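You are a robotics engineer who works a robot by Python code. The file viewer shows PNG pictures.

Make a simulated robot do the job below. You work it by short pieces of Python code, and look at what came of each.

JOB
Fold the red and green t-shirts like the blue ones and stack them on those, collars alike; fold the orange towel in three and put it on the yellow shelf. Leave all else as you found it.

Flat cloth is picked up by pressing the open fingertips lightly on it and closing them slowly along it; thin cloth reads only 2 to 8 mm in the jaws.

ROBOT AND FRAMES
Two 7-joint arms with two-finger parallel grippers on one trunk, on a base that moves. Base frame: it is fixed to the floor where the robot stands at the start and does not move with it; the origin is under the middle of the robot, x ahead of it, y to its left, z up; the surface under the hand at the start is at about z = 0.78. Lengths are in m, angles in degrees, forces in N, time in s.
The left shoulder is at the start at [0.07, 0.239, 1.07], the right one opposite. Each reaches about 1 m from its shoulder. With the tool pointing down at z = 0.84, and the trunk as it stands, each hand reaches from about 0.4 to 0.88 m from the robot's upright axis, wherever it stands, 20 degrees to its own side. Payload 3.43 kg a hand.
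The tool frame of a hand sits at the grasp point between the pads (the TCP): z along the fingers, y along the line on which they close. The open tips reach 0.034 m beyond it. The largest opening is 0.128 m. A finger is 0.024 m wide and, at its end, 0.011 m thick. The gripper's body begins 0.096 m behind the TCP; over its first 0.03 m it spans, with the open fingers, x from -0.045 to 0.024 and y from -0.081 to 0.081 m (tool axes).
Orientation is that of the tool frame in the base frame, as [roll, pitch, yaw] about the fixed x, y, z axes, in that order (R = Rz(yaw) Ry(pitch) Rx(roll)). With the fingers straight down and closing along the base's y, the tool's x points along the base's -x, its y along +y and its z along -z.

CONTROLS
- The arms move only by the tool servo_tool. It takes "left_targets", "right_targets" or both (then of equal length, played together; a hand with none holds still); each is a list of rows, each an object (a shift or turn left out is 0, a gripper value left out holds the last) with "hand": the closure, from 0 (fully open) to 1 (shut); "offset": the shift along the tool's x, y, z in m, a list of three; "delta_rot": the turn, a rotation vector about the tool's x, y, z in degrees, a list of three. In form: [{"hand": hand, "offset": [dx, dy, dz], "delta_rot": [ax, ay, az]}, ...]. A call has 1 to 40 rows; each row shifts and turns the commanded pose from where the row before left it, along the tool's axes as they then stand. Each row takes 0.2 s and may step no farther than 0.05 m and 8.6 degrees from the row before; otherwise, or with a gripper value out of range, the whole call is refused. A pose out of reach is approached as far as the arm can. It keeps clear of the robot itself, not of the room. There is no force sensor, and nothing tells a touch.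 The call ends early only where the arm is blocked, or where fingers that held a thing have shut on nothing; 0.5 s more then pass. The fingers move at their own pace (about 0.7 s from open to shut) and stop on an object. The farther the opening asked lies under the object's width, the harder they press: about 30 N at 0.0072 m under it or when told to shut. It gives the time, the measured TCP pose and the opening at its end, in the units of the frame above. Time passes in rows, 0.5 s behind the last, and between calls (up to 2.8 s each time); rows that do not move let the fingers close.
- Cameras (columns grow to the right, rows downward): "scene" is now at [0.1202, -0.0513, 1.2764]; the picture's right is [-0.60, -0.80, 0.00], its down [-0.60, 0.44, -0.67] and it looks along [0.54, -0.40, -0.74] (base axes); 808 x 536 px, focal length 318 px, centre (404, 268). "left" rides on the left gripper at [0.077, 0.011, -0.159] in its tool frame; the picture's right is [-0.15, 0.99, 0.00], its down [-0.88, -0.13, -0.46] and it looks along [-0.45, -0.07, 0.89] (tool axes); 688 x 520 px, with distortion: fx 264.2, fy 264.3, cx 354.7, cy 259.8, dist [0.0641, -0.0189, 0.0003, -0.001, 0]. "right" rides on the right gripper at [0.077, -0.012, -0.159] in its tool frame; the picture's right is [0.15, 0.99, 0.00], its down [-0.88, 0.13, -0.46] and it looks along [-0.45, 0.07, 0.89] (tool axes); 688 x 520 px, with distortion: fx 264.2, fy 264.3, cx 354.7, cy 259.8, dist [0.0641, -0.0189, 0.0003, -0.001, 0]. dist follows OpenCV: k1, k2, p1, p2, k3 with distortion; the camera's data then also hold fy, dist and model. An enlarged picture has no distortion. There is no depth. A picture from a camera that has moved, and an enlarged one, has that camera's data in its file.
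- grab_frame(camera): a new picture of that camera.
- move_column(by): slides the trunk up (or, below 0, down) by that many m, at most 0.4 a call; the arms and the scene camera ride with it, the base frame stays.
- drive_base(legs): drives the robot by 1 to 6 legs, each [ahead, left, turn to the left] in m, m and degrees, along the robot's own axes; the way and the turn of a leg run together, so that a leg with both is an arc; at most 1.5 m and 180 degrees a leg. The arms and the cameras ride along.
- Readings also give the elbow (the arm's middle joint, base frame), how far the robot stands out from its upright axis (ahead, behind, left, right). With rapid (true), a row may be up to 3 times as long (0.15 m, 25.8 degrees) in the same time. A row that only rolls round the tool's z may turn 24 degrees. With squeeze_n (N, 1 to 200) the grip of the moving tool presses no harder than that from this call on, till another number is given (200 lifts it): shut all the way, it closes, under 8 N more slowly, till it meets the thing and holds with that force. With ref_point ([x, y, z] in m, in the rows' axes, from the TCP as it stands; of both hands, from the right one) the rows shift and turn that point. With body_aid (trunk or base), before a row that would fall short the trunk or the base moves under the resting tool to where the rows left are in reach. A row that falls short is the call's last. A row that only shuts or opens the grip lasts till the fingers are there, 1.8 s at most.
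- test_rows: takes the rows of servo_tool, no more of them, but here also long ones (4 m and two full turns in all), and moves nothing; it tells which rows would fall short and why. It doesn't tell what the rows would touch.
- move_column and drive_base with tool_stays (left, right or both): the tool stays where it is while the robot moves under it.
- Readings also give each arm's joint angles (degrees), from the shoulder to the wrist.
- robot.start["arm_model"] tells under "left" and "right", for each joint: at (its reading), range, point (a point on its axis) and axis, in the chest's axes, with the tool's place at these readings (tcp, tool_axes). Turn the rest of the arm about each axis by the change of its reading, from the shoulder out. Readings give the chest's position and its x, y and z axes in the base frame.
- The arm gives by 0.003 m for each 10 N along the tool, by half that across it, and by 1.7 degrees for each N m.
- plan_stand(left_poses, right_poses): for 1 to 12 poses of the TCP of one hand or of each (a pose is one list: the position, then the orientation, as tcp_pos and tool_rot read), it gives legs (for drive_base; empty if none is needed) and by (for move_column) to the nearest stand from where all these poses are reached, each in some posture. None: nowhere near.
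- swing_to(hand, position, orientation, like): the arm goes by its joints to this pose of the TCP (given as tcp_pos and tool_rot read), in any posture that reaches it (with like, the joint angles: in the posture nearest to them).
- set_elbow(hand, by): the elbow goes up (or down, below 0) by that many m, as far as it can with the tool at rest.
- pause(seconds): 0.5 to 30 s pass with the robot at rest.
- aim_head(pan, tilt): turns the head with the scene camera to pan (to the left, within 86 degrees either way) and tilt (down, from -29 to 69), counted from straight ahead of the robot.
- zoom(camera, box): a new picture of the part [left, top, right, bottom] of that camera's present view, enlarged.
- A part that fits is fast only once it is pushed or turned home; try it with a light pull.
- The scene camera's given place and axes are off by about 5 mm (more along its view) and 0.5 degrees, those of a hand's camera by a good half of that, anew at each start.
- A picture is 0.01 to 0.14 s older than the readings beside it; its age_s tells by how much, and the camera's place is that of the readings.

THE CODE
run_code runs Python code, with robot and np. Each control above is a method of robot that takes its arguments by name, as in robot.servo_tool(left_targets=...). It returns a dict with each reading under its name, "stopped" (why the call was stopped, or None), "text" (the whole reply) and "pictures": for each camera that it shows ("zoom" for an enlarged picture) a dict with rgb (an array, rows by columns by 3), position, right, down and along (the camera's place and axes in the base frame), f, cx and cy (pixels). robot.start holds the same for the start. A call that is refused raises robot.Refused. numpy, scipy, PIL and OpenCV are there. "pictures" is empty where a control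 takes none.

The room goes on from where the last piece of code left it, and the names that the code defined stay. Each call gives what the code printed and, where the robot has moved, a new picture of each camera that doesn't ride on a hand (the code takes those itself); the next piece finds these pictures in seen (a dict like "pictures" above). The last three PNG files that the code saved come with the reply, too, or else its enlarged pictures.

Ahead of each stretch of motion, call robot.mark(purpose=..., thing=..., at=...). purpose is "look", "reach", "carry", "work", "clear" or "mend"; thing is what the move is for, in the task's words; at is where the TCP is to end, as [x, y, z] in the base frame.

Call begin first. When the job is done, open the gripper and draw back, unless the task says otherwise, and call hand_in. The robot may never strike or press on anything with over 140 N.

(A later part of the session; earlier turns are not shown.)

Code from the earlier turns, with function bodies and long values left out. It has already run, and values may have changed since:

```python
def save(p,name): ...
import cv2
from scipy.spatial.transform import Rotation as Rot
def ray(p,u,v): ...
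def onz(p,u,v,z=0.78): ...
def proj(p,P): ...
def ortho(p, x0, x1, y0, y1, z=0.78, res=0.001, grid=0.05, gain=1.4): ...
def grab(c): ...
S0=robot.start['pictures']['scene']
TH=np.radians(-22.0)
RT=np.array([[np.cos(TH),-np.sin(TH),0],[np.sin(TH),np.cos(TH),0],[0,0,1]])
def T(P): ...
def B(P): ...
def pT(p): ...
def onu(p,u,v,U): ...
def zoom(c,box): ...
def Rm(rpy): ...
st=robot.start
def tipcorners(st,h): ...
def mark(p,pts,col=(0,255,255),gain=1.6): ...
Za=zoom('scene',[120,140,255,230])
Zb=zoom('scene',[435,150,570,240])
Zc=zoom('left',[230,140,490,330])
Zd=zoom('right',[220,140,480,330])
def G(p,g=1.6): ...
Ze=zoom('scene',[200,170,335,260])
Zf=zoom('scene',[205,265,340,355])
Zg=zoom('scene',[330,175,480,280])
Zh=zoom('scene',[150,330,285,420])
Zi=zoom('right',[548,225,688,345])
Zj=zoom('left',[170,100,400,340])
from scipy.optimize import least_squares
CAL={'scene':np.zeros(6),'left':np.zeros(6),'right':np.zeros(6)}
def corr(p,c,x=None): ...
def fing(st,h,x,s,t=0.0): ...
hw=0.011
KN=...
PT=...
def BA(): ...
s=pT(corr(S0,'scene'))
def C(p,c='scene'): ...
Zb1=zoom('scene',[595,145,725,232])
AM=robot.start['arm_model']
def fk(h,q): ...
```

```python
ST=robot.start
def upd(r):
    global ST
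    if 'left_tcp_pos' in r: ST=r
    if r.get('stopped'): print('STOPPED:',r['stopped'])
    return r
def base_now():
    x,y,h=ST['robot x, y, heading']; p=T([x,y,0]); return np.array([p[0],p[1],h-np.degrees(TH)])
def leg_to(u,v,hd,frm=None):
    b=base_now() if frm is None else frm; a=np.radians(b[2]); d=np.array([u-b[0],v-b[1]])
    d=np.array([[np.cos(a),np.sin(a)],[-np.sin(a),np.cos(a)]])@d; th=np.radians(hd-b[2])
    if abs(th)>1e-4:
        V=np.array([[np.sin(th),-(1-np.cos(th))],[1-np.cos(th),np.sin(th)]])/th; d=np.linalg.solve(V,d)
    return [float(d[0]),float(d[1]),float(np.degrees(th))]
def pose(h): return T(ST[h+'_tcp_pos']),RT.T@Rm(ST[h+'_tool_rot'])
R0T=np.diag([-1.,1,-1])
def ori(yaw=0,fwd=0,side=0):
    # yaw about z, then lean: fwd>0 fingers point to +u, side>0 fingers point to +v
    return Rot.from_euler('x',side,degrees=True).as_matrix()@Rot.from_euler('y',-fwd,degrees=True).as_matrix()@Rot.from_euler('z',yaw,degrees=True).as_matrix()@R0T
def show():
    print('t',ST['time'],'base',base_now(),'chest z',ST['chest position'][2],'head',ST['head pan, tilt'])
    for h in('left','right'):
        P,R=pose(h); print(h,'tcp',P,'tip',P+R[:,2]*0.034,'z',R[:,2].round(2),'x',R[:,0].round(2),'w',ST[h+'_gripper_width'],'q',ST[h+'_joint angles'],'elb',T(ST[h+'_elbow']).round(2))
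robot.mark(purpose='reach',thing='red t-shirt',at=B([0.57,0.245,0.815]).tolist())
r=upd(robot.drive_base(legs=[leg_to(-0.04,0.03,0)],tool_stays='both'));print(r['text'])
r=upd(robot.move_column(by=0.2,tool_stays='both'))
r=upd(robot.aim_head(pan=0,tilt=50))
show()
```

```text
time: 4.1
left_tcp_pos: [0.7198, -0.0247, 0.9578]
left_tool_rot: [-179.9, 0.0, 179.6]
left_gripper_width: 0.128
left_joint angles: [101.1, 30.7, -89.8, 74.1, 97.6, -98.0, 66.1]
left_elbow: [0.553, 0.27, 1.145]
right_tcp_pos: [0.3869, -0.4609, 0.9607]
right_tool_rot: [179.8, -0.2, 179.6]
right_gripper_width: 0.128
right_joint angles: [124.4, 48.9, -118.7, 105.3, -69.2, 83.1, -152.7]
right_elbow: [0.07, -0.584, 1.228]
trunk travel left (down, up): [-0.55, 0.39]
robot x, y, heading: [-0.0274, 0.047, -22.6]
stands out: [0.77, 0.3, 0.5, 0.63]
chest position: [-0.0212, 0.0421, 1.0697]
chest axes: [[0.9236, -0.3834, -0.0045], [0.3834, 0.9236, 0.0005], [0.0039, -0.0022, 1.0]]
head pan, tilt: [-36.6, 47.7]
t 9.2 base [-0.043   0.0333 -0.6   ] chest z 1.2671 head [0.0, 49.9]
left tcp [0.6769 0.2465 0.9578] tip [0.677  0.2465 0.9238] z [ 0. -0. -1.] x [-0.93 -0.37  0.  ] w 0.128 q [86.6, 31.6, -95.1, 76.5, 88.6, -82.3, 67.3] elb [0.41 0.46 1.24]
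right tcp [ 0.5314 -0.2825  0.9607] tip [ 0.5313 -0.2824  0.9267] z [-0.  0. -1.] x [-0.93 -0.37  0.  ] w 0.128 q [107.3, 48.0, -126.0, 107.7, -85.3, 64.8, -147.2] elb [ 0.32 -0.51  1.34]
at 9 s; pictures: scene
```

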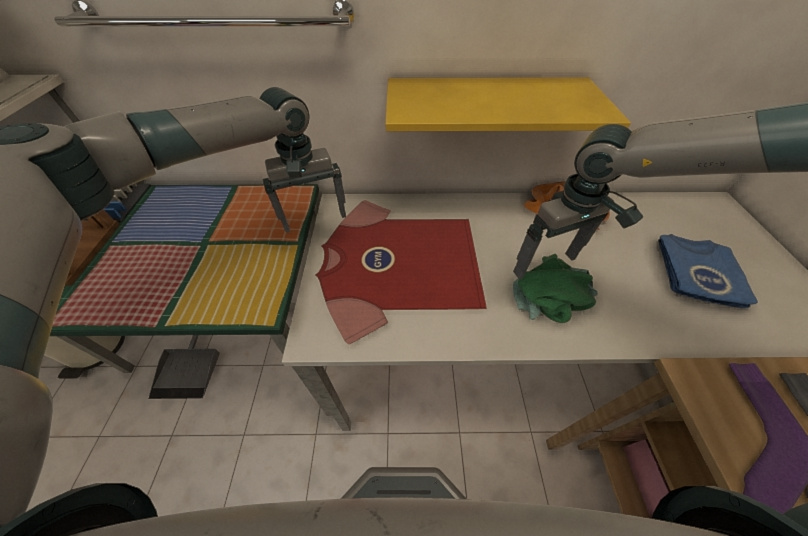

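```python
S1=grab('scene')
def tri(obs):
    A=np.zeros((3,3));b=np.zeros(3)
    for p,uv in obs:
        d=ray(p,*uv);d/=np.linalg.norm(d);M=np.eye(3)-np.outer(d,d);A+=M;b+=M@p['position']
    P=np.linalg.solve(A,b);return P,[np.round(proj(p,P)-uv,1) for p,uv in obs]
print('shelf FL top',tri([(C(S0),(262.3,39.5)),(C(S1),(385.5,125))]))
print('shelf FL bot',tri([(C(S0),(265.3,51.3)),(C(S1),(386,131))]))
print('shelf BL',tri([(C(S0),(266,6)),(C(S1),(388,77.5))]))
print('shelf FR',onz(C(S1),631,124,1.137),onz(C(S1),589,77,1.137))
Z1=zoom('scene',[300,190,510,360])
save(np.hstack([ortho(C(Z1),0.35,1.0,-0.3,0.35,gain=1.6),ortho(C(grab('left'),'left'),0.35,1.0,-0.3,0.35)]),'a.png')
Z2=zoom('scene',[640,215,775,320])
save(ortho(C(Z2),0.46,0.82,-0.98,-0.62,z=0.80,res=0.0005,gain=2),'b.png')
for n,uv in dict(w1=(656,360),w2=(725,487),w3=(808,360)).items(): print(n,[onz(C(S1),*uv,z) for z in (0.78,0.7,0.6)])
print('leg foot',onz(C(S1),553,445,0.0),onz(C(S1),345,429,0.0),'base front',onz(C(S1),404,468,0.2))
```

```text
shelf FL top (array([0.7383, 0.064 , 1.1383]), [array([-0.6,  0.2]), array([ 0.5, -0.1])])
shelf FL bot (array([0.7451, 0.0646, 1.1214]), [array([-0.2,  0.1]), array([ 0.2, -0. ])])
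shelf BL (array([0.981 , 0.0658, 1.1383]), [array([-0.5,  0.1]), array([ 0.4, -0.1])])
shelf FR [ 0.7416 -0.4488  1.137 ] [ 0.9837 -0.4494  1.137 ]
w1 [array([ 0.3753, -0.5397,  0.78  ]), array([ 0.4082, -0.6055,  0.7   ]), array([ 0.4493, -0.6877,  0.6   ])]
w2 [array([ 0.1392, -0.5457,  0.78  ]), array([ 0.1447, -0.6122,  0.7   ]), array([ 0.1515, -0.6953,  0.6   ])]
w3 [array([ 0.3743, -0.8813,  0.78  ]), array([ 0.407 , -0.9867,  0.7   ]), array([ 0.448 , -1.1185,  0.6   ])]
leg foot [ 0.3362 -0.5806  0.    ] [0.3983 0.2777 0.    ] base front [0.2351 0.0291 0.2   ]
at 9 s; pictures: a.png, b.png
```

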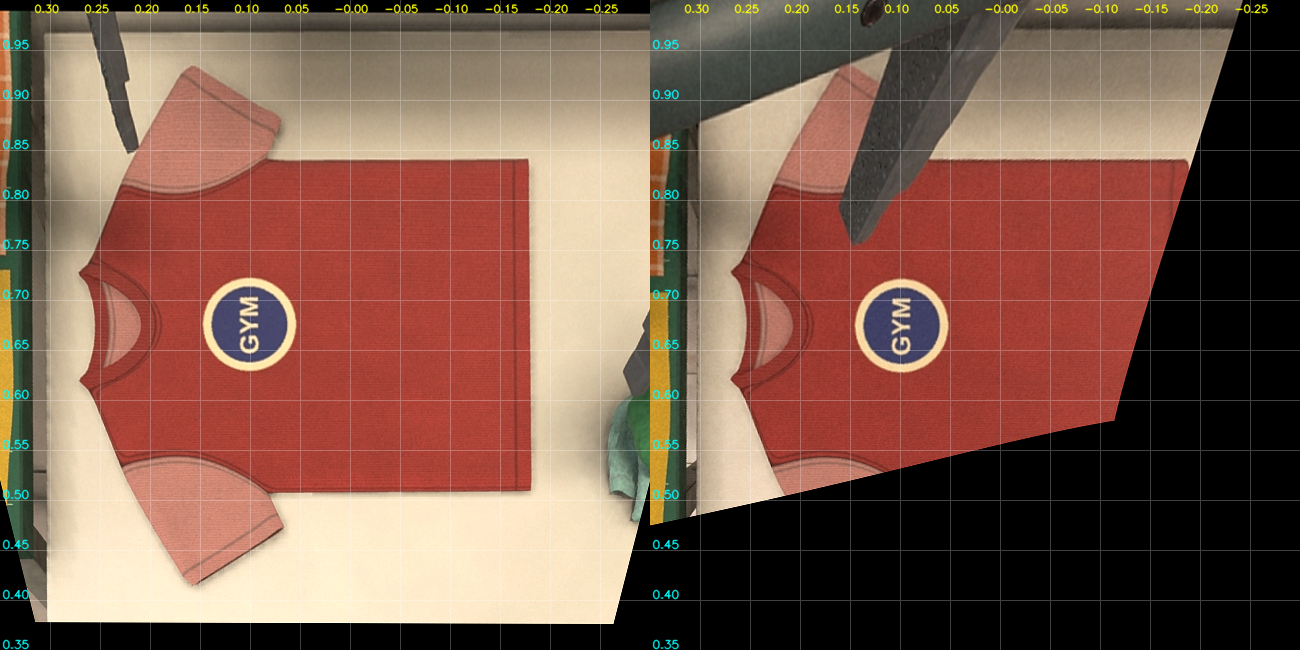

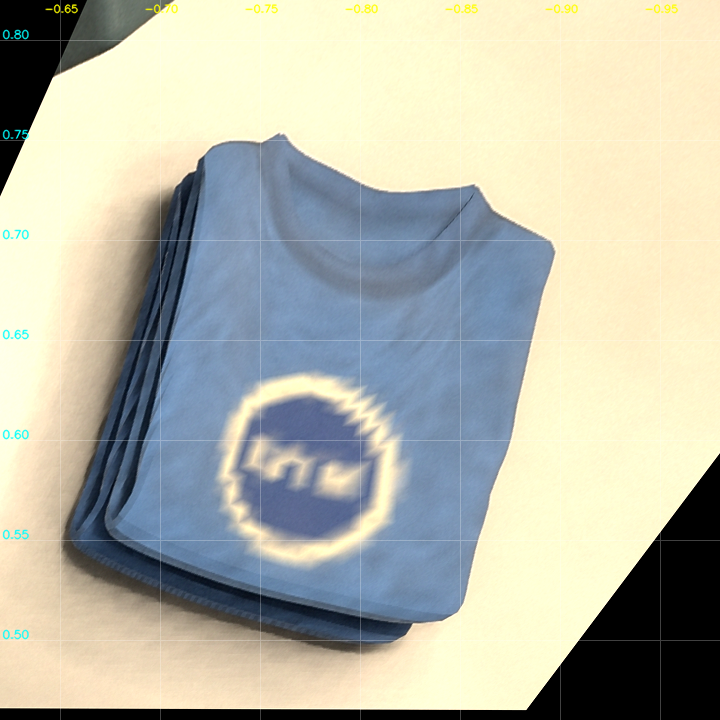

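```python
from scipy.interpolate import PchipInterpolator, CubicSpline
from scipy.spatial.transform import Slerp
ZT=0.779
CMD={}
def sync(hs=('left','right')):
    for h in hs:
        P,R=pose(h); CMD[h]=[P+R[:,2]*0.034,R,CMD[h][2] if h in CMD else ST[h+'_gripper_width']]
sync()
# waypoint = (tip position in table frame, R or None, width or None); tips are 0.034 beyond the TCP
def fill(h,wps):
    out=[tuple(CMD[h])]
    for w in wps:
        w=list(w)+[None]*(3-len(w))
        out.append((out[-1][0] if w[0] is None else np.array(w[0],float),out[-1][1] if w[1] is None else w[1],out[-1][2] if w[2] is None else w[2]))
    return out
def plan(left=None,right=None,step=0.04,astep=7.5,wstep=0.03,ease=True,lin=False):
    W={h:fill(h,w) for h,w in(('left',left),('right',right)) if w is not None}
    n=len(next(iter(W.values())))
    seg=np.full(n-1,1e-3)
    for h,w in W.items():
        assert len(w)==n
        for i in range(n-1):
            seg[i]=max(seg[i],np.linalg.norm(w[i+1][0]-w[i][0])/step,np.degrees(Rot.from_matrix(w[i][1].T@w[i+1][1]).magnitude())/astep,abs(w[i+1][2]-w[i][2])/wstep)
    t=np.r_[0,np.cumsum(seg)];tt=np.linspace(0,t[-1],600);F={};c=np.full(599,1e-9)
    for h,w in W.items():
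        X=np.array([a[0] for a in w])
        fp=(lambda s,X=X:np.stack([np.interp(s,t,X[:,k]) for k in range(3)],-1)) if lin else PchipInterpolator(t,X)
        fr=Slerp(t,Rot.from_matrix(np.array([a[1] for a in w])));ws=np.array([a[2] for a in w]);F[h]=(fp,fr,ws)
        rr=fr(tt);tc=fp(tt)-rr.as_matrix()[:,:,2]*0.034
        c=np.maximum.reduce([c,np.linalg.norm(np.diff(tc,axis=0),axis=1)/step,np.degrees((rr[:-1].inv()*rr[1:]).magnitude())/astep,abs(np.diff(np.interp(tt,t,ws)))/wstep])
    cc=np.r_[0,np.cumsum(c)];L=cc[-1]
    if ease and L>1.5:
        N=int(np.ceil(L+1.0));v=np.ones(N);v[0]=.55;v[-1]=.45
    else:
        N=max(1,int(np.ceil(L-1e-3)));v=np.ones(N)
    s=np.clip(np.interp(np.cumsum(v)/v.sum()*L,cc,tt),0,t[-1])
    return {h:[(fp(x),fr(x).as_matrix(),float(np.interp(x,t,ws))) for x in s] for h,(fp,fr,ws) in F.items()}
def rows(h,seq,start=None):
    p,R,w=CMD[h] if start is None else start;out=[]
    for p2,R2,w2 in seq:
        d=R.T@((p2-R2[:,2]*0.034)-(p-R[:,2]*0.034));rv=np.degrees(Rot.from_matrix(R.T@R2).as_rotvec())
        out.append({'hand':float(np.clip(1-w2/0.128,0,1)),'offset':[float(a) for a in d],'delta_rot':[float(a) for a in rv]});p,R=p2,R2
    return out
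def boxd(P,lo,hi): return np.linalg.norm(np.maximum(np.maximum(np.array(lo)-P,P-np.array(hi)),0))
def spheres(h,p,R):
    c=p-R[:,2]*0.034;sy=1 if h=='left' else -1
    L=[((0,0,-.236),.058),((0,0,-.18),.045),((-.01,.06,-.12),.038),((-.01,-.06,-.12),.038),((-.01,0,-.12),.038),((.085,.011*sy,-.17),.035)]
    return [(c+R@np.array(a),r) for a,r in L]
def check(pl):
    m={}
    for h,seq in pl.items():
        m[h+' shelf']=min(boxd(P,(.738,-.449,1.12),(.99,.064,1.138))-r for p,R,w in seq for P,r in spheres(h,p,R)+[(p,.01),(p-R[:,2]*.06,.02)])
        m[h+' table']=min(boxd(P,(.375,-1.08,.75),(.97,.303,.78))-r for p,R,w in seq for P,r in spheres(h,p,R))
        m[h+' wall']=min(.981-P[0]-r for p,R,w in seq for P,r in spheres(h,p,R))
    n=len(next(iter(pl.values())));Ls=pl.get('left',[CMD['left']]*n);Rs=pl.get('right',[CMD['right']]*n)
    m['hands']=min(np.linalg.norm(a-b)-ra-rb for l,r in zip(Ls,Rs) for a,ra in spheres('left',*l[:2]) for b,rb in spheres('right',*r[:2]))
    return {k:round(float(v),3) for k,v in m.items()}
def cat(*pls): return {h:sum([p[h] for p in pls],[]) for h in pls[0]}
def test(pl):
    n=len(next(iter(pl.values())));k=int(np.ceil(n/40))
    a={h+'_targets':rows(h,s[::-1][::k][::-1]) for h,s in pl.items()}
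    print(n,'rows',check(pl));print(robot.test_rows(**a)['text'])
def run(pl,**kw):
    n=len(next(iter(pl.values())))
    for i in range(0,n,40):
        r=upd(robot.servo_tool(**{h+'_targets':rows(h,s[i:i+40]) for h,s in pl.items()},**kw))
        for h,s in pl.items(): CMD[h]=list(s[i:i+40][-1])
        if r.get('stopped'): print(r['text']); sync(); return False
    for h in pl:
        P,R=pose(h);print(h,'err mm',((P+R[:,2]*.034-CMD[h][0])*1000).round(1),'deg',np.degrees(Rot.from_matrix(R@CMD[h][1].T).as_rotvec()).round(1),'w',ST[h+'_gripper_width'])
    return True
def mk(purpose,thing,pl):
    p,R,w=next(iter(pl.values()))[-1];robot.mark(purpose=purpose,thing=thing,at=B(p-R[:,2]*.034).round(3).tolist())
RL=ori(0,0,-2);RR=ori(0,0,2)
print('left outer(+v) finger lower?',(RL@np.array([0,.03,0]))[2],'right outer(-v)',(RR@np.array([0,-.03,0]))[2])
pl=plan(left=[((0.575,0.233,ZT+.06),RL,0.05),((0.57,0.232,ZT+.012),)],right=[((0.57,-0.168,ZT+.07),RR,0.05),((0.57,-0.168,ZT+.012),)])
test(pl)
```

```text
left outer(+v) finger lower? -0.001046984901075029 right outer(-v) -0.001046984901075029
7 rows {'left shelf': 0.107, 'left table': 0.125, 'left wall': 0.252, 'right shelf': 0.11, 'right table': 0.125, 'right wall': 0.353, 'hands': 0.215}
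every row is in reach
at 9 s; pictures: scene
```

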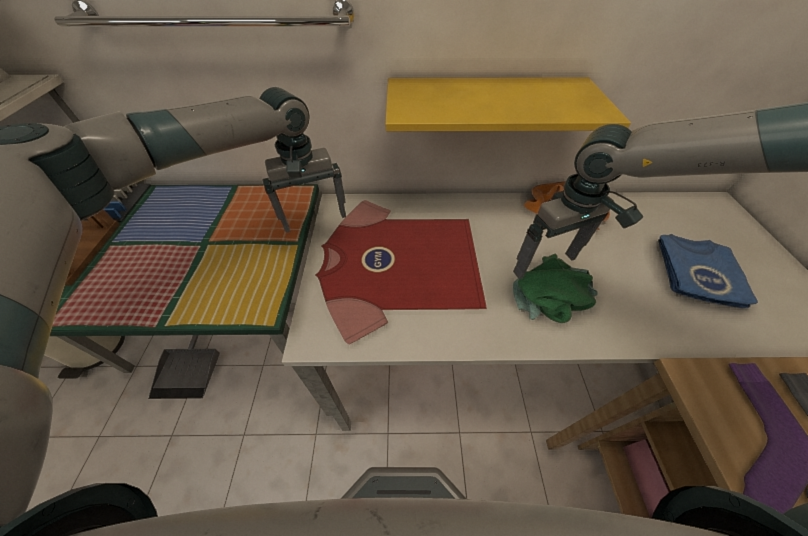

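```python
def both(path,vl,vr,RLf,RRf):
    return dict(left=[((u,vl,ZT+h),RLf(f)) for u,h,f in path],right=[((u,vr,ZT+h),RRf(f)) for u,h,f in path])
path=[(0.57,0.012,0),(0.57,0.0,0),(0.56,0.12,0),(0.46,0.30,5),(0.36,0.37,10),(0.36,0.345,10),(0.45,0.30,12),(0.60,0.15,16),(0.745,0.012,20)]
test(plan(**both(path,0.21,-0.145,lambda f:ori(0,f,0),lambda f:ori(0,f,0))))
```

```text
32 rows {'left shelf': 0.103, 'left table': 0.12, 'left wall': 0.241, 'right shelf': 0.056, 'right table': 0.12, 'right wall': 0.241, 'hands': 0.159}
every row is in reach
at 9 s; pictures: scene
```

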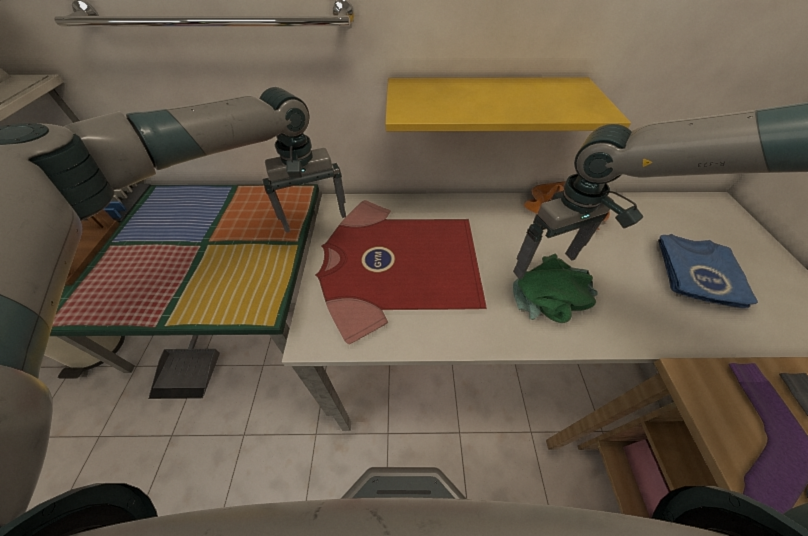

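```python
mk('reach','red t-shirt',pl);run(pl);show()
def hands(name='h.png',box=(215,110,495,320),g=1.4):
    a=zoom('left',box);b=zoom('right',box);save(np.hstack([G(a,g),G(b,g)]),name);return a,b
Ha,Hb=hands()
```

```text
left err mm [-1.2  1.1  0.7] deg [-0.1  0.1  0.1] w 0.05
right err mm [-0.9  0.1  0.5] deg [-0.3 -0.1 -0. ] w 0.0498
t 11.8 base [-0.043   0.0333 -0.6   ] chest z 1.2691 head [0.0, 49.9]
left tcp [0.5688 0.2344 0.8257] tip [0.5688 0.2331 0.7917] z [-0.   -0.04 -1.  ] x [-1. -0.  0.] w 0.05 q [75.5, 37.8, -100.1, 94.5, 77.4, -70.4, 60.2] elb [0.38 0.5  1.17]
right tcp [ 0.569  -0.1689  0.8255] tip [ 0.5691 -0.1679  0.7915] z [ 0.    0.03 -1.  ] x [-1.  0. -0.] w 0.0498 q [91.2, 30.4, -125.7, 93.7, -90.8, 53.2, -117.5] elb [ 0.41 -0.41  1.26]
at 12 s; pictures: scene, h.png
```

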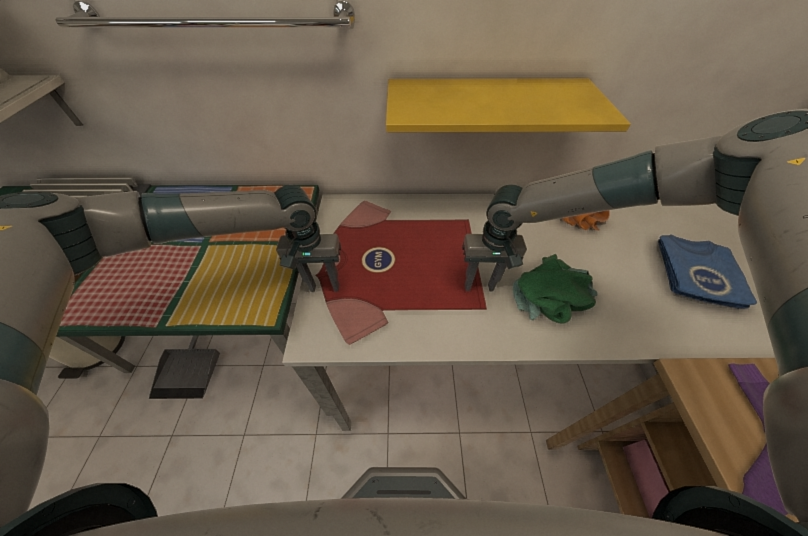

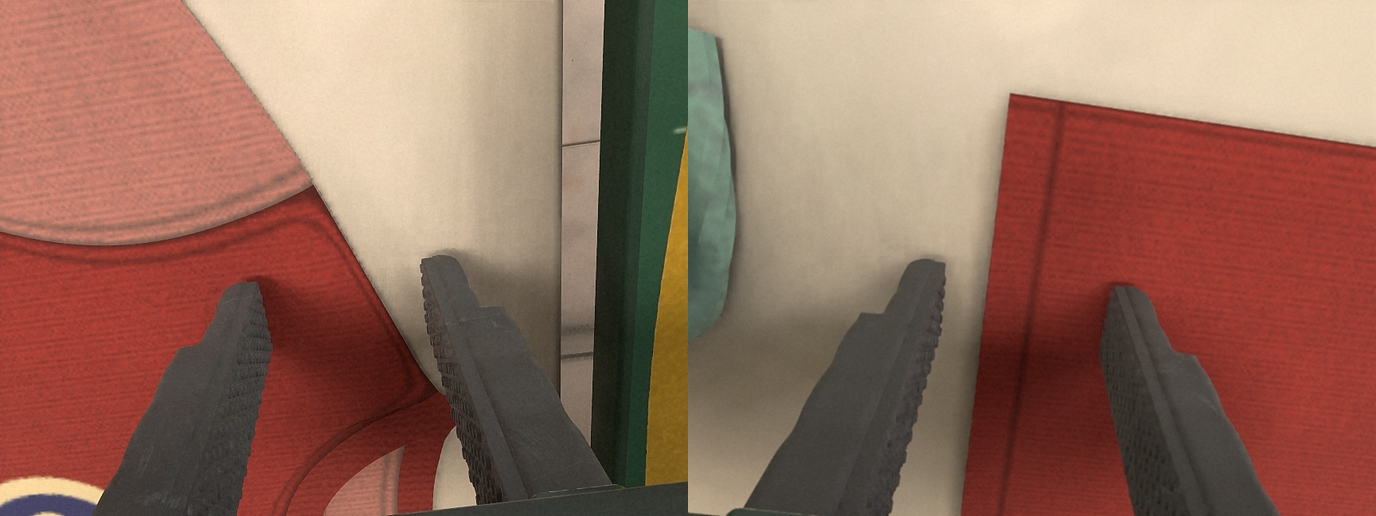

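```python
print(tri([(C(Zd,'right'),(550,201)),(C(Hb,'right'),(322,94))]))
print(tri([(C(Zg),(594,500)),(C(Hb,'right'),(322,94))]))
print(tri([(C(Zf),(155,237)),(C(Ha,'left'),(315,184))]))
pl=plan(left=[((0.57,0.232,ZT+.000),)],right=[((0.57,-0.168,ZT+.000),)],step=0.006,ease=False)
run(pl);show()
Ha,Hb=hands()
```

```text
(array([ 0.51  , -0.1804,  0.7813]), [array([ 0.1, -0.2]), array([-0.1,  0.4])])
(array([ 0.5099, -0.1805,  0.781 ]), [array([-0.3, -0.1]), array([-0.4, -0.3])])
(array([0.533 , 0.2291, 0.7802]), [array([-1.8,  2. ]), array([-1.5,  2.1])])
left err mm [-1.1  0.1  2.5] deg [-0.2  0.1  0. ] w 0.05
right err mm [-0.3  0.7  2.5] deg [-0.3 -0.1  0.1] w 0.0498
t 12.6 base [-0.043   0.0333 -0.6   ] chest z 1.2692 head [0.0, 49.9]
left tcp [0.569  0.2334 0.8155] tip [0.5689 0.2321 0.7815] z [-0.   -0.04 -1.  ] x [-1.  0.  0.] w 0.05 q [74.5, 37.4, -100.2, 93.6, 76.8, -69.7, 59.9] elb [0.38 0.5  1.17]
right tcp [ 0.5696 -0.1683  0.8155] tip [ 0.5697 -0.1673  0.7815] z [ 0.    0.03 -1.  ] x [-1. -0. -0.] w 0.0498 q [90.1, 30.0, -125.7, 92.7, -91.2, 52.7, -117.7] elb [ 0.41 -0.4   1.25]
at 13 s; pictures: scene, h.png
```

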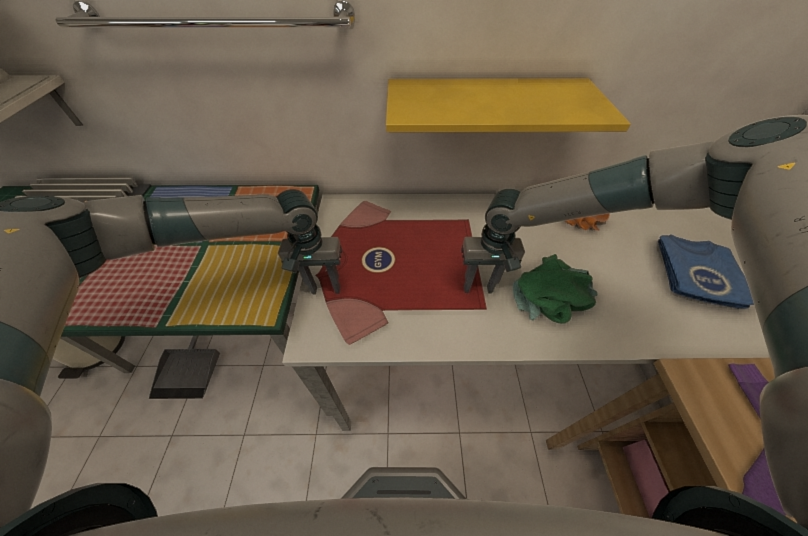

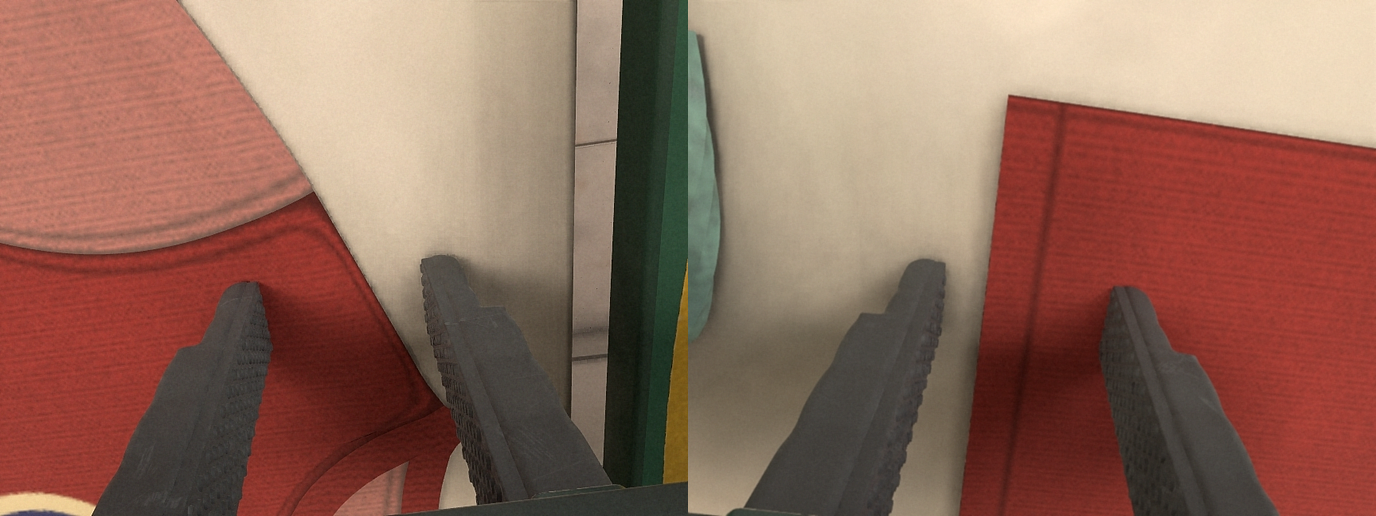

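```python
ZT=0.7805
pl=plan(left=[((0.57,0.232-0.011,0.7785),None,0.026)],right=[((0.57,-0.168+0.011,0.7785),None,0.026)],wstep=0.006,ease=False)
run(pl)
Ha,Hb=hands(box=(280,160,440,290))
```

```text
left err mm [-1.3  1.6  3.1] deg [ 0.1 -0.  -0. ] w 0.0243
right err mm [-0.4  0.5  3.1] deg [ 0.2 -0.3  0. ] w 0.024
at 14 s; pictures: scene, h.png
```

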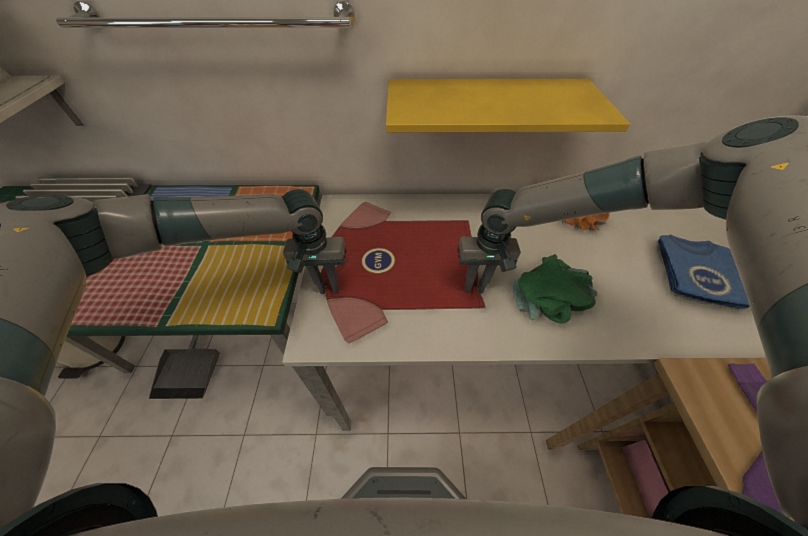

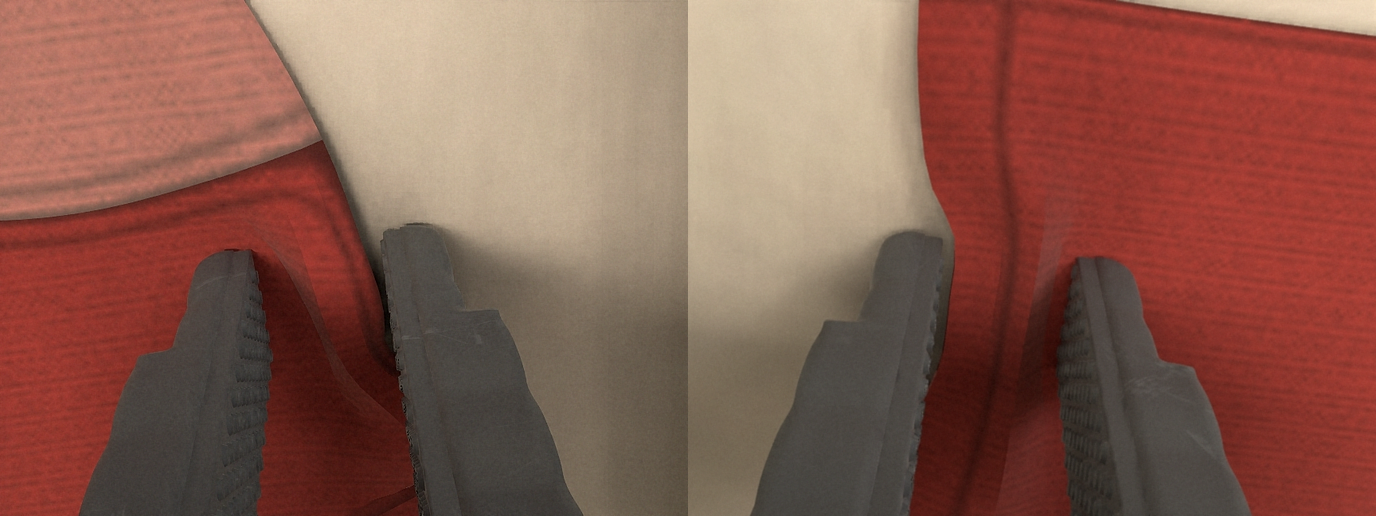

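```python
pl=plan(left=[((0.57,0.232-0.021,0.7785),None,0.0)],right=[((0.57,-0.168+0.021,0.7785),None,0.0)],wstep=0.0065,ease=False)
run(pl)
Ha,Hb=hands('h0.png',box=(280,160,440,290))
robot.mark(purpose='work',thing='red t-shirt',at=B([0.745,0.21,0.825]).tolist())
pl=plan(left=[((0.565,0.211,ZT+.08),ori())],right=[((0.565,-0.147,ZT+.08),ori())],step=0.025)
run(pl)
Ha,Hb=hands(box=(200,90,520,330))
save(G(zoom('scene',[290,190,530,360])),'a.png')
```

```text
left err mm [-1.3  1.7  3.5] deg [-0.1 -0.  -0. ] w 0.0063
right err mm [ 0.  -0.3  3.5] deg [-0.1  0.  -0.1] w 0.007
left err mm [-1.5  0.8  0.8] deg [-0.1 -0.1 -0. ] w 0.0025
right err mm [-1.2  0.8  0.5] deg [ 0.2 -0.  -0.1] w 0.004
at 17 s; pictures: scene, h0.png, h.png, a.png
```

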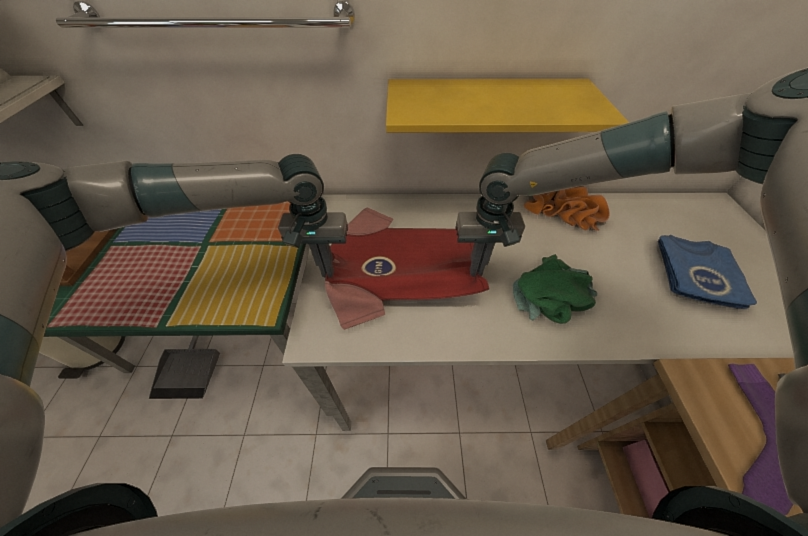

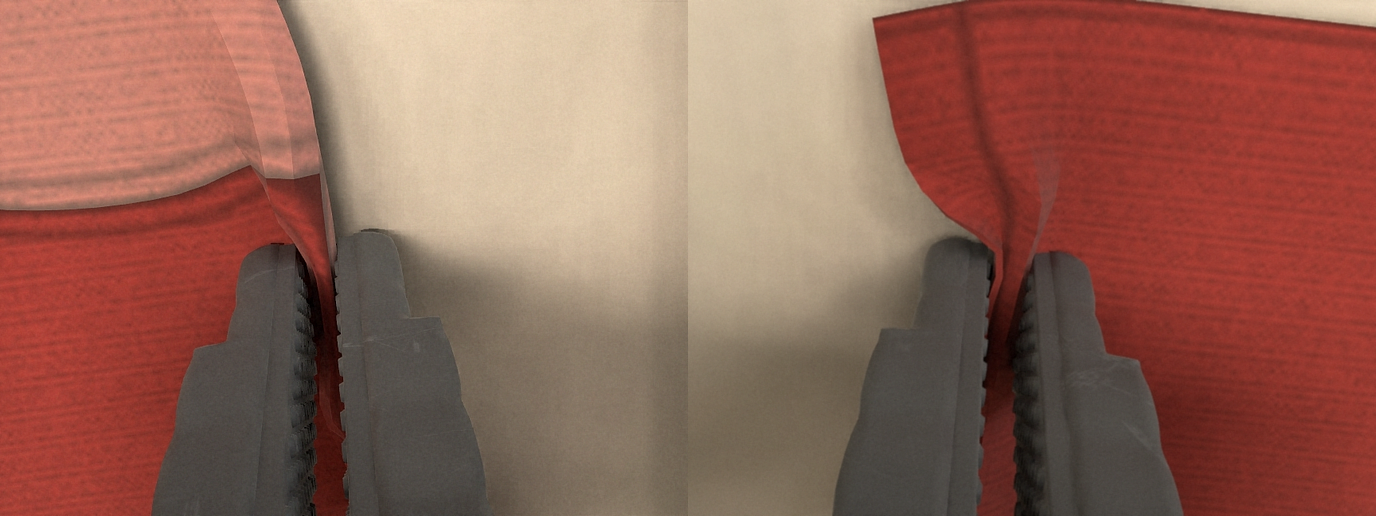

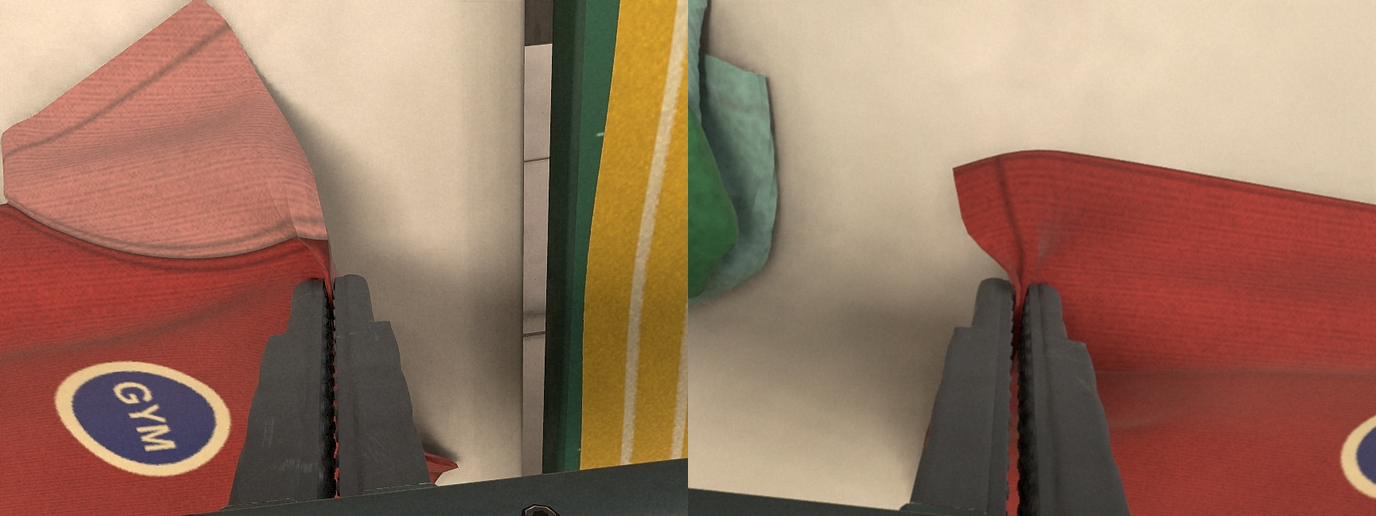

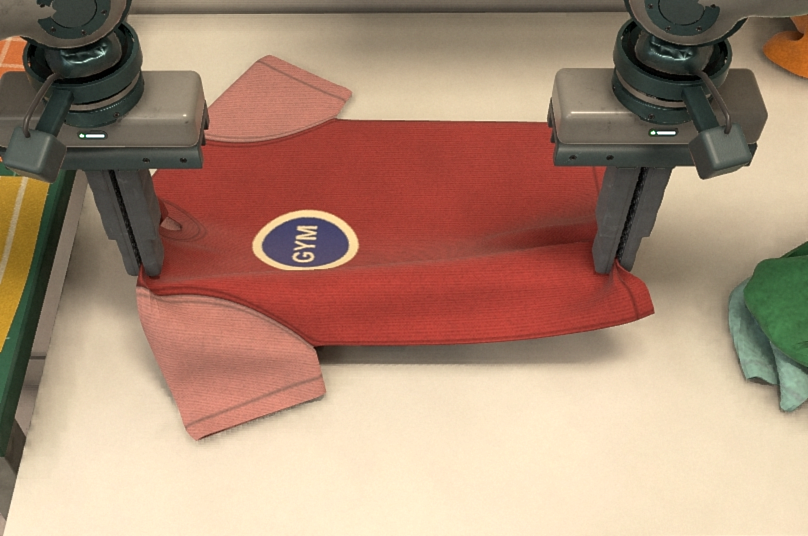

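```python
path=[(0.53,0.20,3),(0.45,0.32,7),(0.36,0.36,10)]
pl=plan(**both(path,0.212,-0.149,lambda f:ori(0,f,0),lambda f:ori(0,f,0)),step=0.035)
run(pl);show()
save(np.hstack([G(grab('left'),1.3),G(grab('right'),1.3)]),'h.png')
save(G(zoom('scene',[220,180,600,430])),'a.png')
```

```text
left err mm [-2.5  1.   0.6] deg [-0.1  0.1 -0.1] w 0.0025
right err mm [-1.9  0.7  1.3] deg [ 0.2  0.2 -0.2] w 0.004
t 21.1 base [-0.043   0.0333 -0.6   ] chest z 1.2696 head [0.0, 49.9]
left tcp [0.3517 0.2131 1.1746] tip [0.3575 0.213  1.1411] z [ 0.17 -0.   -0.99] x [-0.99  0.   -0.17] w 0.0025 q [110.0, 45.3, -82.0, 143.7, 106.3, -93.1, 99.7] elb [0.34 0.55 1.38]
right tcp [ 0.3524 -0.1484  1.1753] tip [ 0.3581 -0.1483  1.1418] z [ 0.17  0.   -0.99] x [-0.99  0.   -0.17] w 0.004 q [134.4, 41.8, -111.4, 142.7, -72.0, 72.0, -87.1] elb [ 0.28 -0.47  1.5 ]
at 22 s; pictures: scene, h.png, a.png
```

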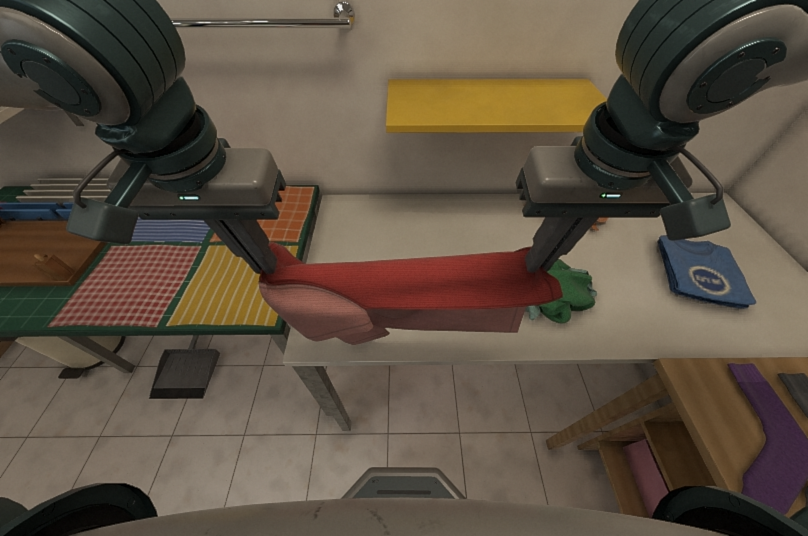

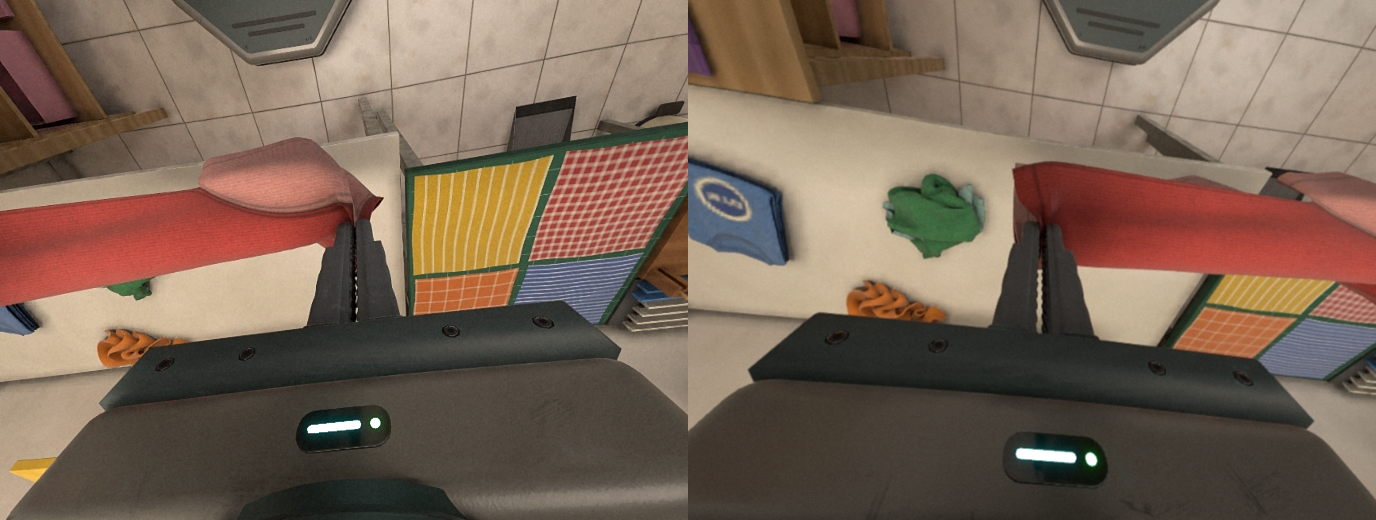

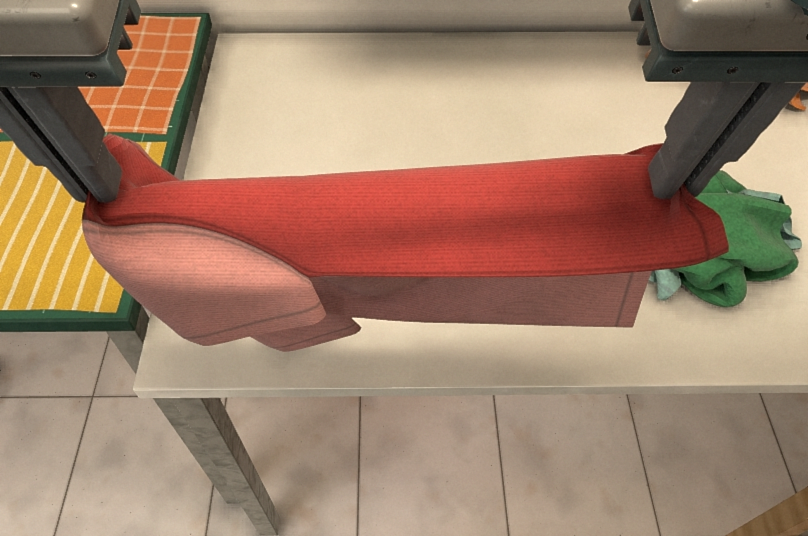

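```python
Zs=zoom('scene',[220,180,600,430]);Zr=zoom('right',[440,110,688,300]);Zl=zoom('left',[150,80,420,280])
save(np.hstack([G(Zl,1.4),G(Zr,1.4)]),'h.png')
for z in (0.78,0.80,0.82,0.86,0.90): print(z,'tip',onz(C(Zs),288,351,z),'low',onz(C(Zs),359,331,z),'pit',onz(C(Zs),353,317,z),'hem',onz(C(Zs),634,326,z))
```

```text
0.78 tip [0.4164 0.1419 0.78  ] low [0.4403 0.0644 0.78  ] pit [0.4579 0.0717 0.78  ] hem [ 0.4457 -0.2459  0.78  ]
0.8 tip [0.4069 0.1386 0.8   ] low [0.4302 0.0633 0.8   ] pit [0.4472 0.0705 0.8   ] hem [ 0.4354 -0.238   0.8   ]
0.82 tip [0.3975 0.1354 0.82  ] low [0.4201 0.0623 0.82  ] pit [0.4366 0.0692 0.82  ] hem [ 0.4251 -0.2301  0.82  ]
0.86 tip [0.3786 0.1288 0.86  ] low [0.3998 0.0602 0.86  ] pit [0.4153 0.0667 0.86  ] hem [ 0.4045 -0.2142  0.86  ]
0.9 tip [0.3598 0.1222 0.9   ] low [0.3796 0.0581 0.9   ] pit [0.3941 0.0642 0.9   ] hem [ 0.384  -0.1984  0.9   ]
at 22 s; pictures: h.png
```

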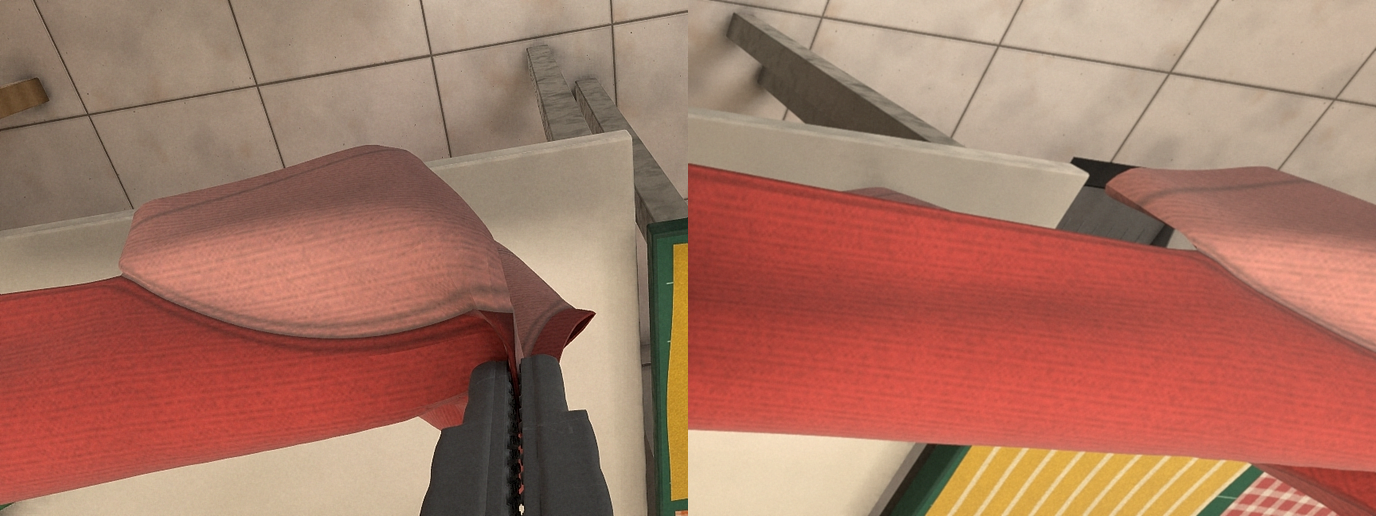

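```python
path=[(0.365,0.325,9),(0.405,0.295,8),(0.55,0.165,8),(0.66,0.075,9),(0.72,0.022,9)]
pl=plan(**both(path,0.212,-0.149,lambda f:ori(0,f,0),lambda f:ori(0,f,0)),step=0.025)
print(check(pl))
run(pl);show()
save(np.hstack([G(grab('left'),1.3),G(grab('right'),1.3)]),'h.png')
def top(x0=0.33,x1=0.85,y0=-0.3,y1=0.33,z=0.783,res=0.0007,gain=1.5,name='a.png'):
    s=C(grab('scene'));uv=proj(s,np.array([[a,b,z] for a in(x0,x1) for b in(y0,y1)]))
    lo=np.clip(uv.min(0),0,[808,536]);hi=np.clip(uv.max(0),0,[808,536])
    Z=C(zoom('scene',[lo[0],lo[1],hi[0],hi[1]]));save(ortho(Z,x0,x1,y0,y1,z,res,gain=gain),name);return Z
Z=top()
```

```text
{'left shelf': 0.11, 'left table': 0.138, 'left wall': 0.237, 'right shelf': 0.021, 'right table': 0.138, 'right wall': 0.237, 'hands': 0.165}
left err mm [-1.9  0.6  1. ] deg [-0.1  0.3 -0.2] w 0.0025
right err mm [-0.5  0.4  1.5] deg [ 0.1 -0.1 -0.3] w 0.004
t 28.1 base [-0.043   0.0333 -0.6   ] chest z 1.2688 head [0.0, 49.9]
left tcp [0.713  0.2127 0.8371] tip [0.7181 0.2126 0.8035] z [ 0.15 -0.   -0.99] x [-0.99  0.   -0.15] w 0.0025 q [77.0, 25.3, -97.8, 68.6, 76.7, -67.1, 47.8] elb [0.42 0.42 1.17]
right tcp [ 0.7142 -0.1486  0.8376] tip [ 0.7195 -0.1486  0.804 ] z [ 0.16  0.   -0.99] x [-0.99  0.01 -0.16] w 0.004 q [87.5, 20.1, -120.2, 67.3, -87.5, 54.1, -130.9] elb [ 0.44 -0.33  1.24]
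at 28 s; pictures: scene, h.png, a.png
```

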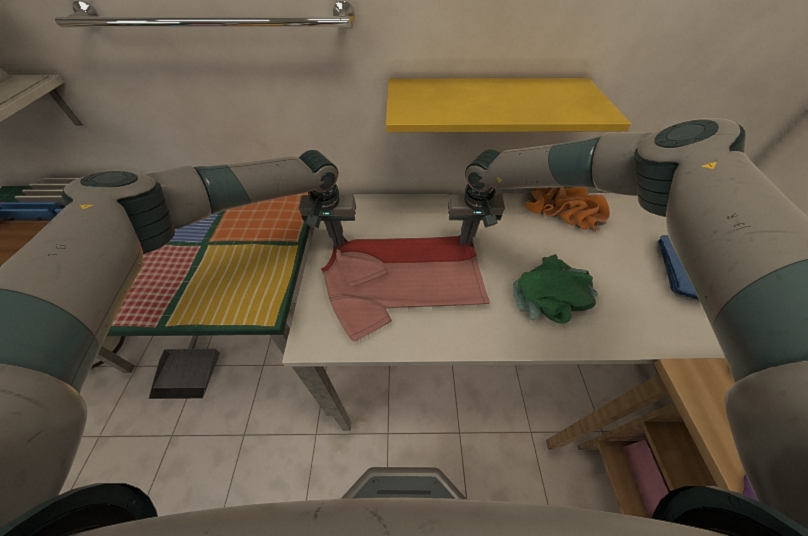

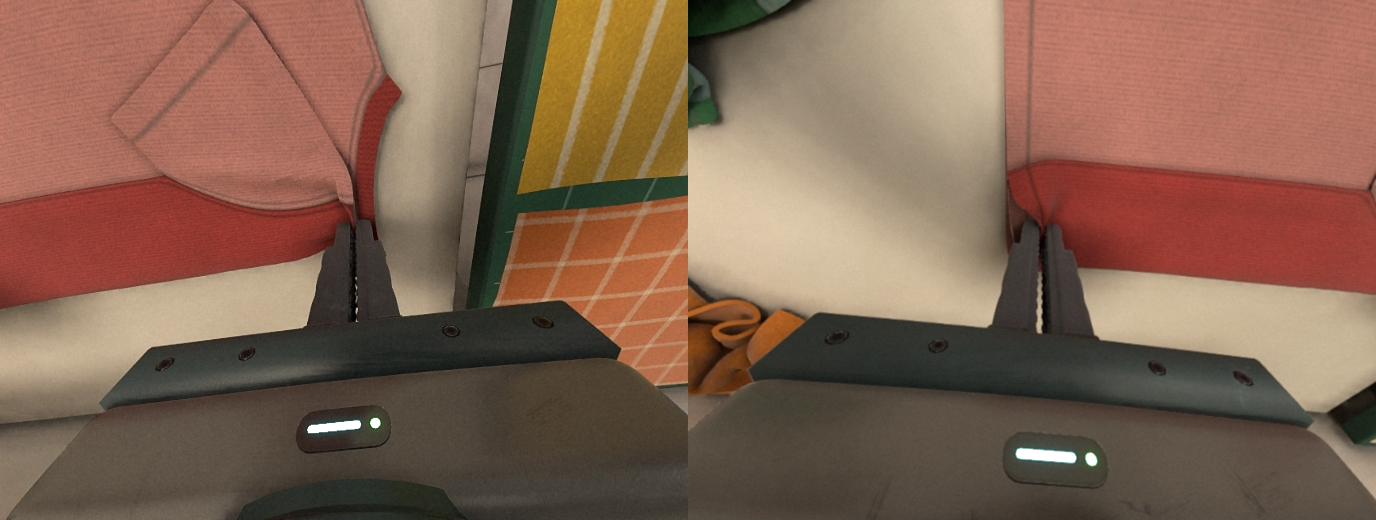

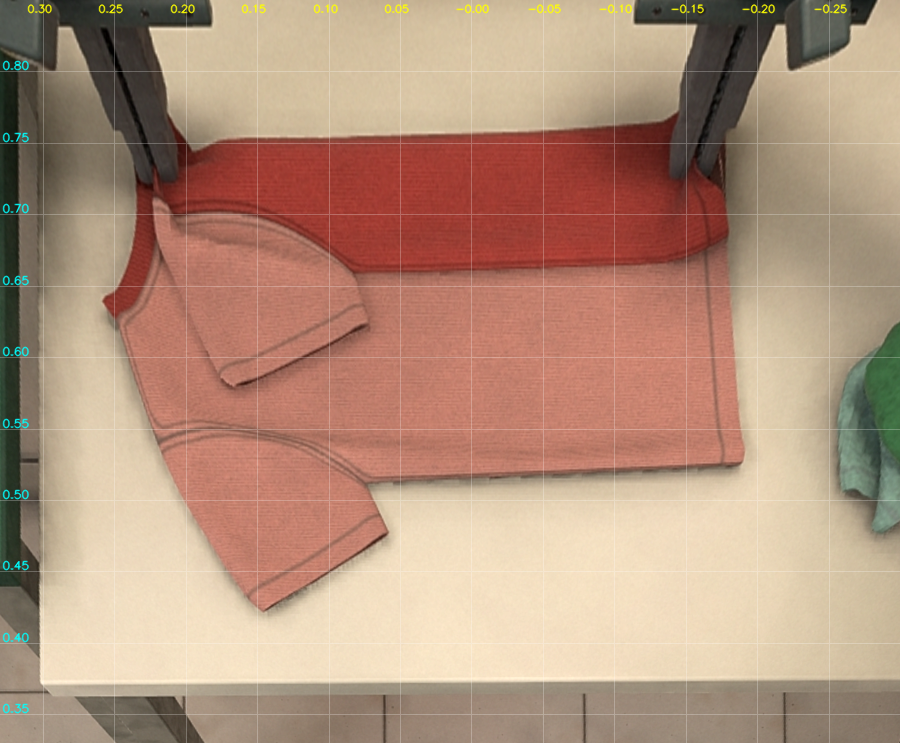

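```python
pl=cat(plan(left=[((0.732,0.214,ZT+.010),ori(0,10))],right=[((0.732,-0.150,ZT+.010),ori(0,10))],step=0.012,ease=False),)
print(check(pl));run(pl)
pl1=plan(left=[((0.736,0.232,ZT+.010),ori(0,11),0.045)],right=[((0.736,-0.168,ZT+.010),ori(0,11),0.045)],wstep=0.012,ease=False)
pl2=None
mk('clear','red t-shirt',pl1);print(check(pl1));run(pl1)
Ha,Hb=hands(box=(230,120,480,310))
pl2=plan(left=[((0.728,0.234,ZT+.04),ori(0,15)),((0.64,0.22,ZT+.09),ori(0,10))],right=[((0.728,-0.17,ZT+.04),ori(0,16)),((0.64,-0.17,ZT+.09),ori(0,10))],step=0.035)
print(check(pl2))
```

```text
{'left shelf': 0.111, 'left table': 0.126, 'left wall': 0.228, 'right shelf': 0.022, 'right table': 0.126, 'right wall': 0.228, 'hands': 0.167}
left err mm [-1.2  0.3  1.2] deg [ 0.1 -0.  -0.2] w 0.0025
right err mm [-1.   0.5  1.4] deg [ 0.1 -0.  -0.2] w 0.004
{'left shelf': 0.117, 'left table': 0.126, 'left wall': 0.227, 'right shelf': 0.025, 'right table': 0.126, 'right wall': 0.227, 'hands': 0.177}
left err mm [-1.6  0.2  0.4] deg [ 0.1  0.1 -0.2] w 0.0455
right err mm [0.  0.3 1.2] deg [ 0.2  0.1 -0.2] w 0.045
{'left shelf': 0.131, 'left table': 0.143, 'left wall': 0.236, 'right shelf': 0.027, 'right table': 0.143, 'right wall': 0.237, 'hands': 0.194}
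at 31 s; pictures: scene, h.png
```

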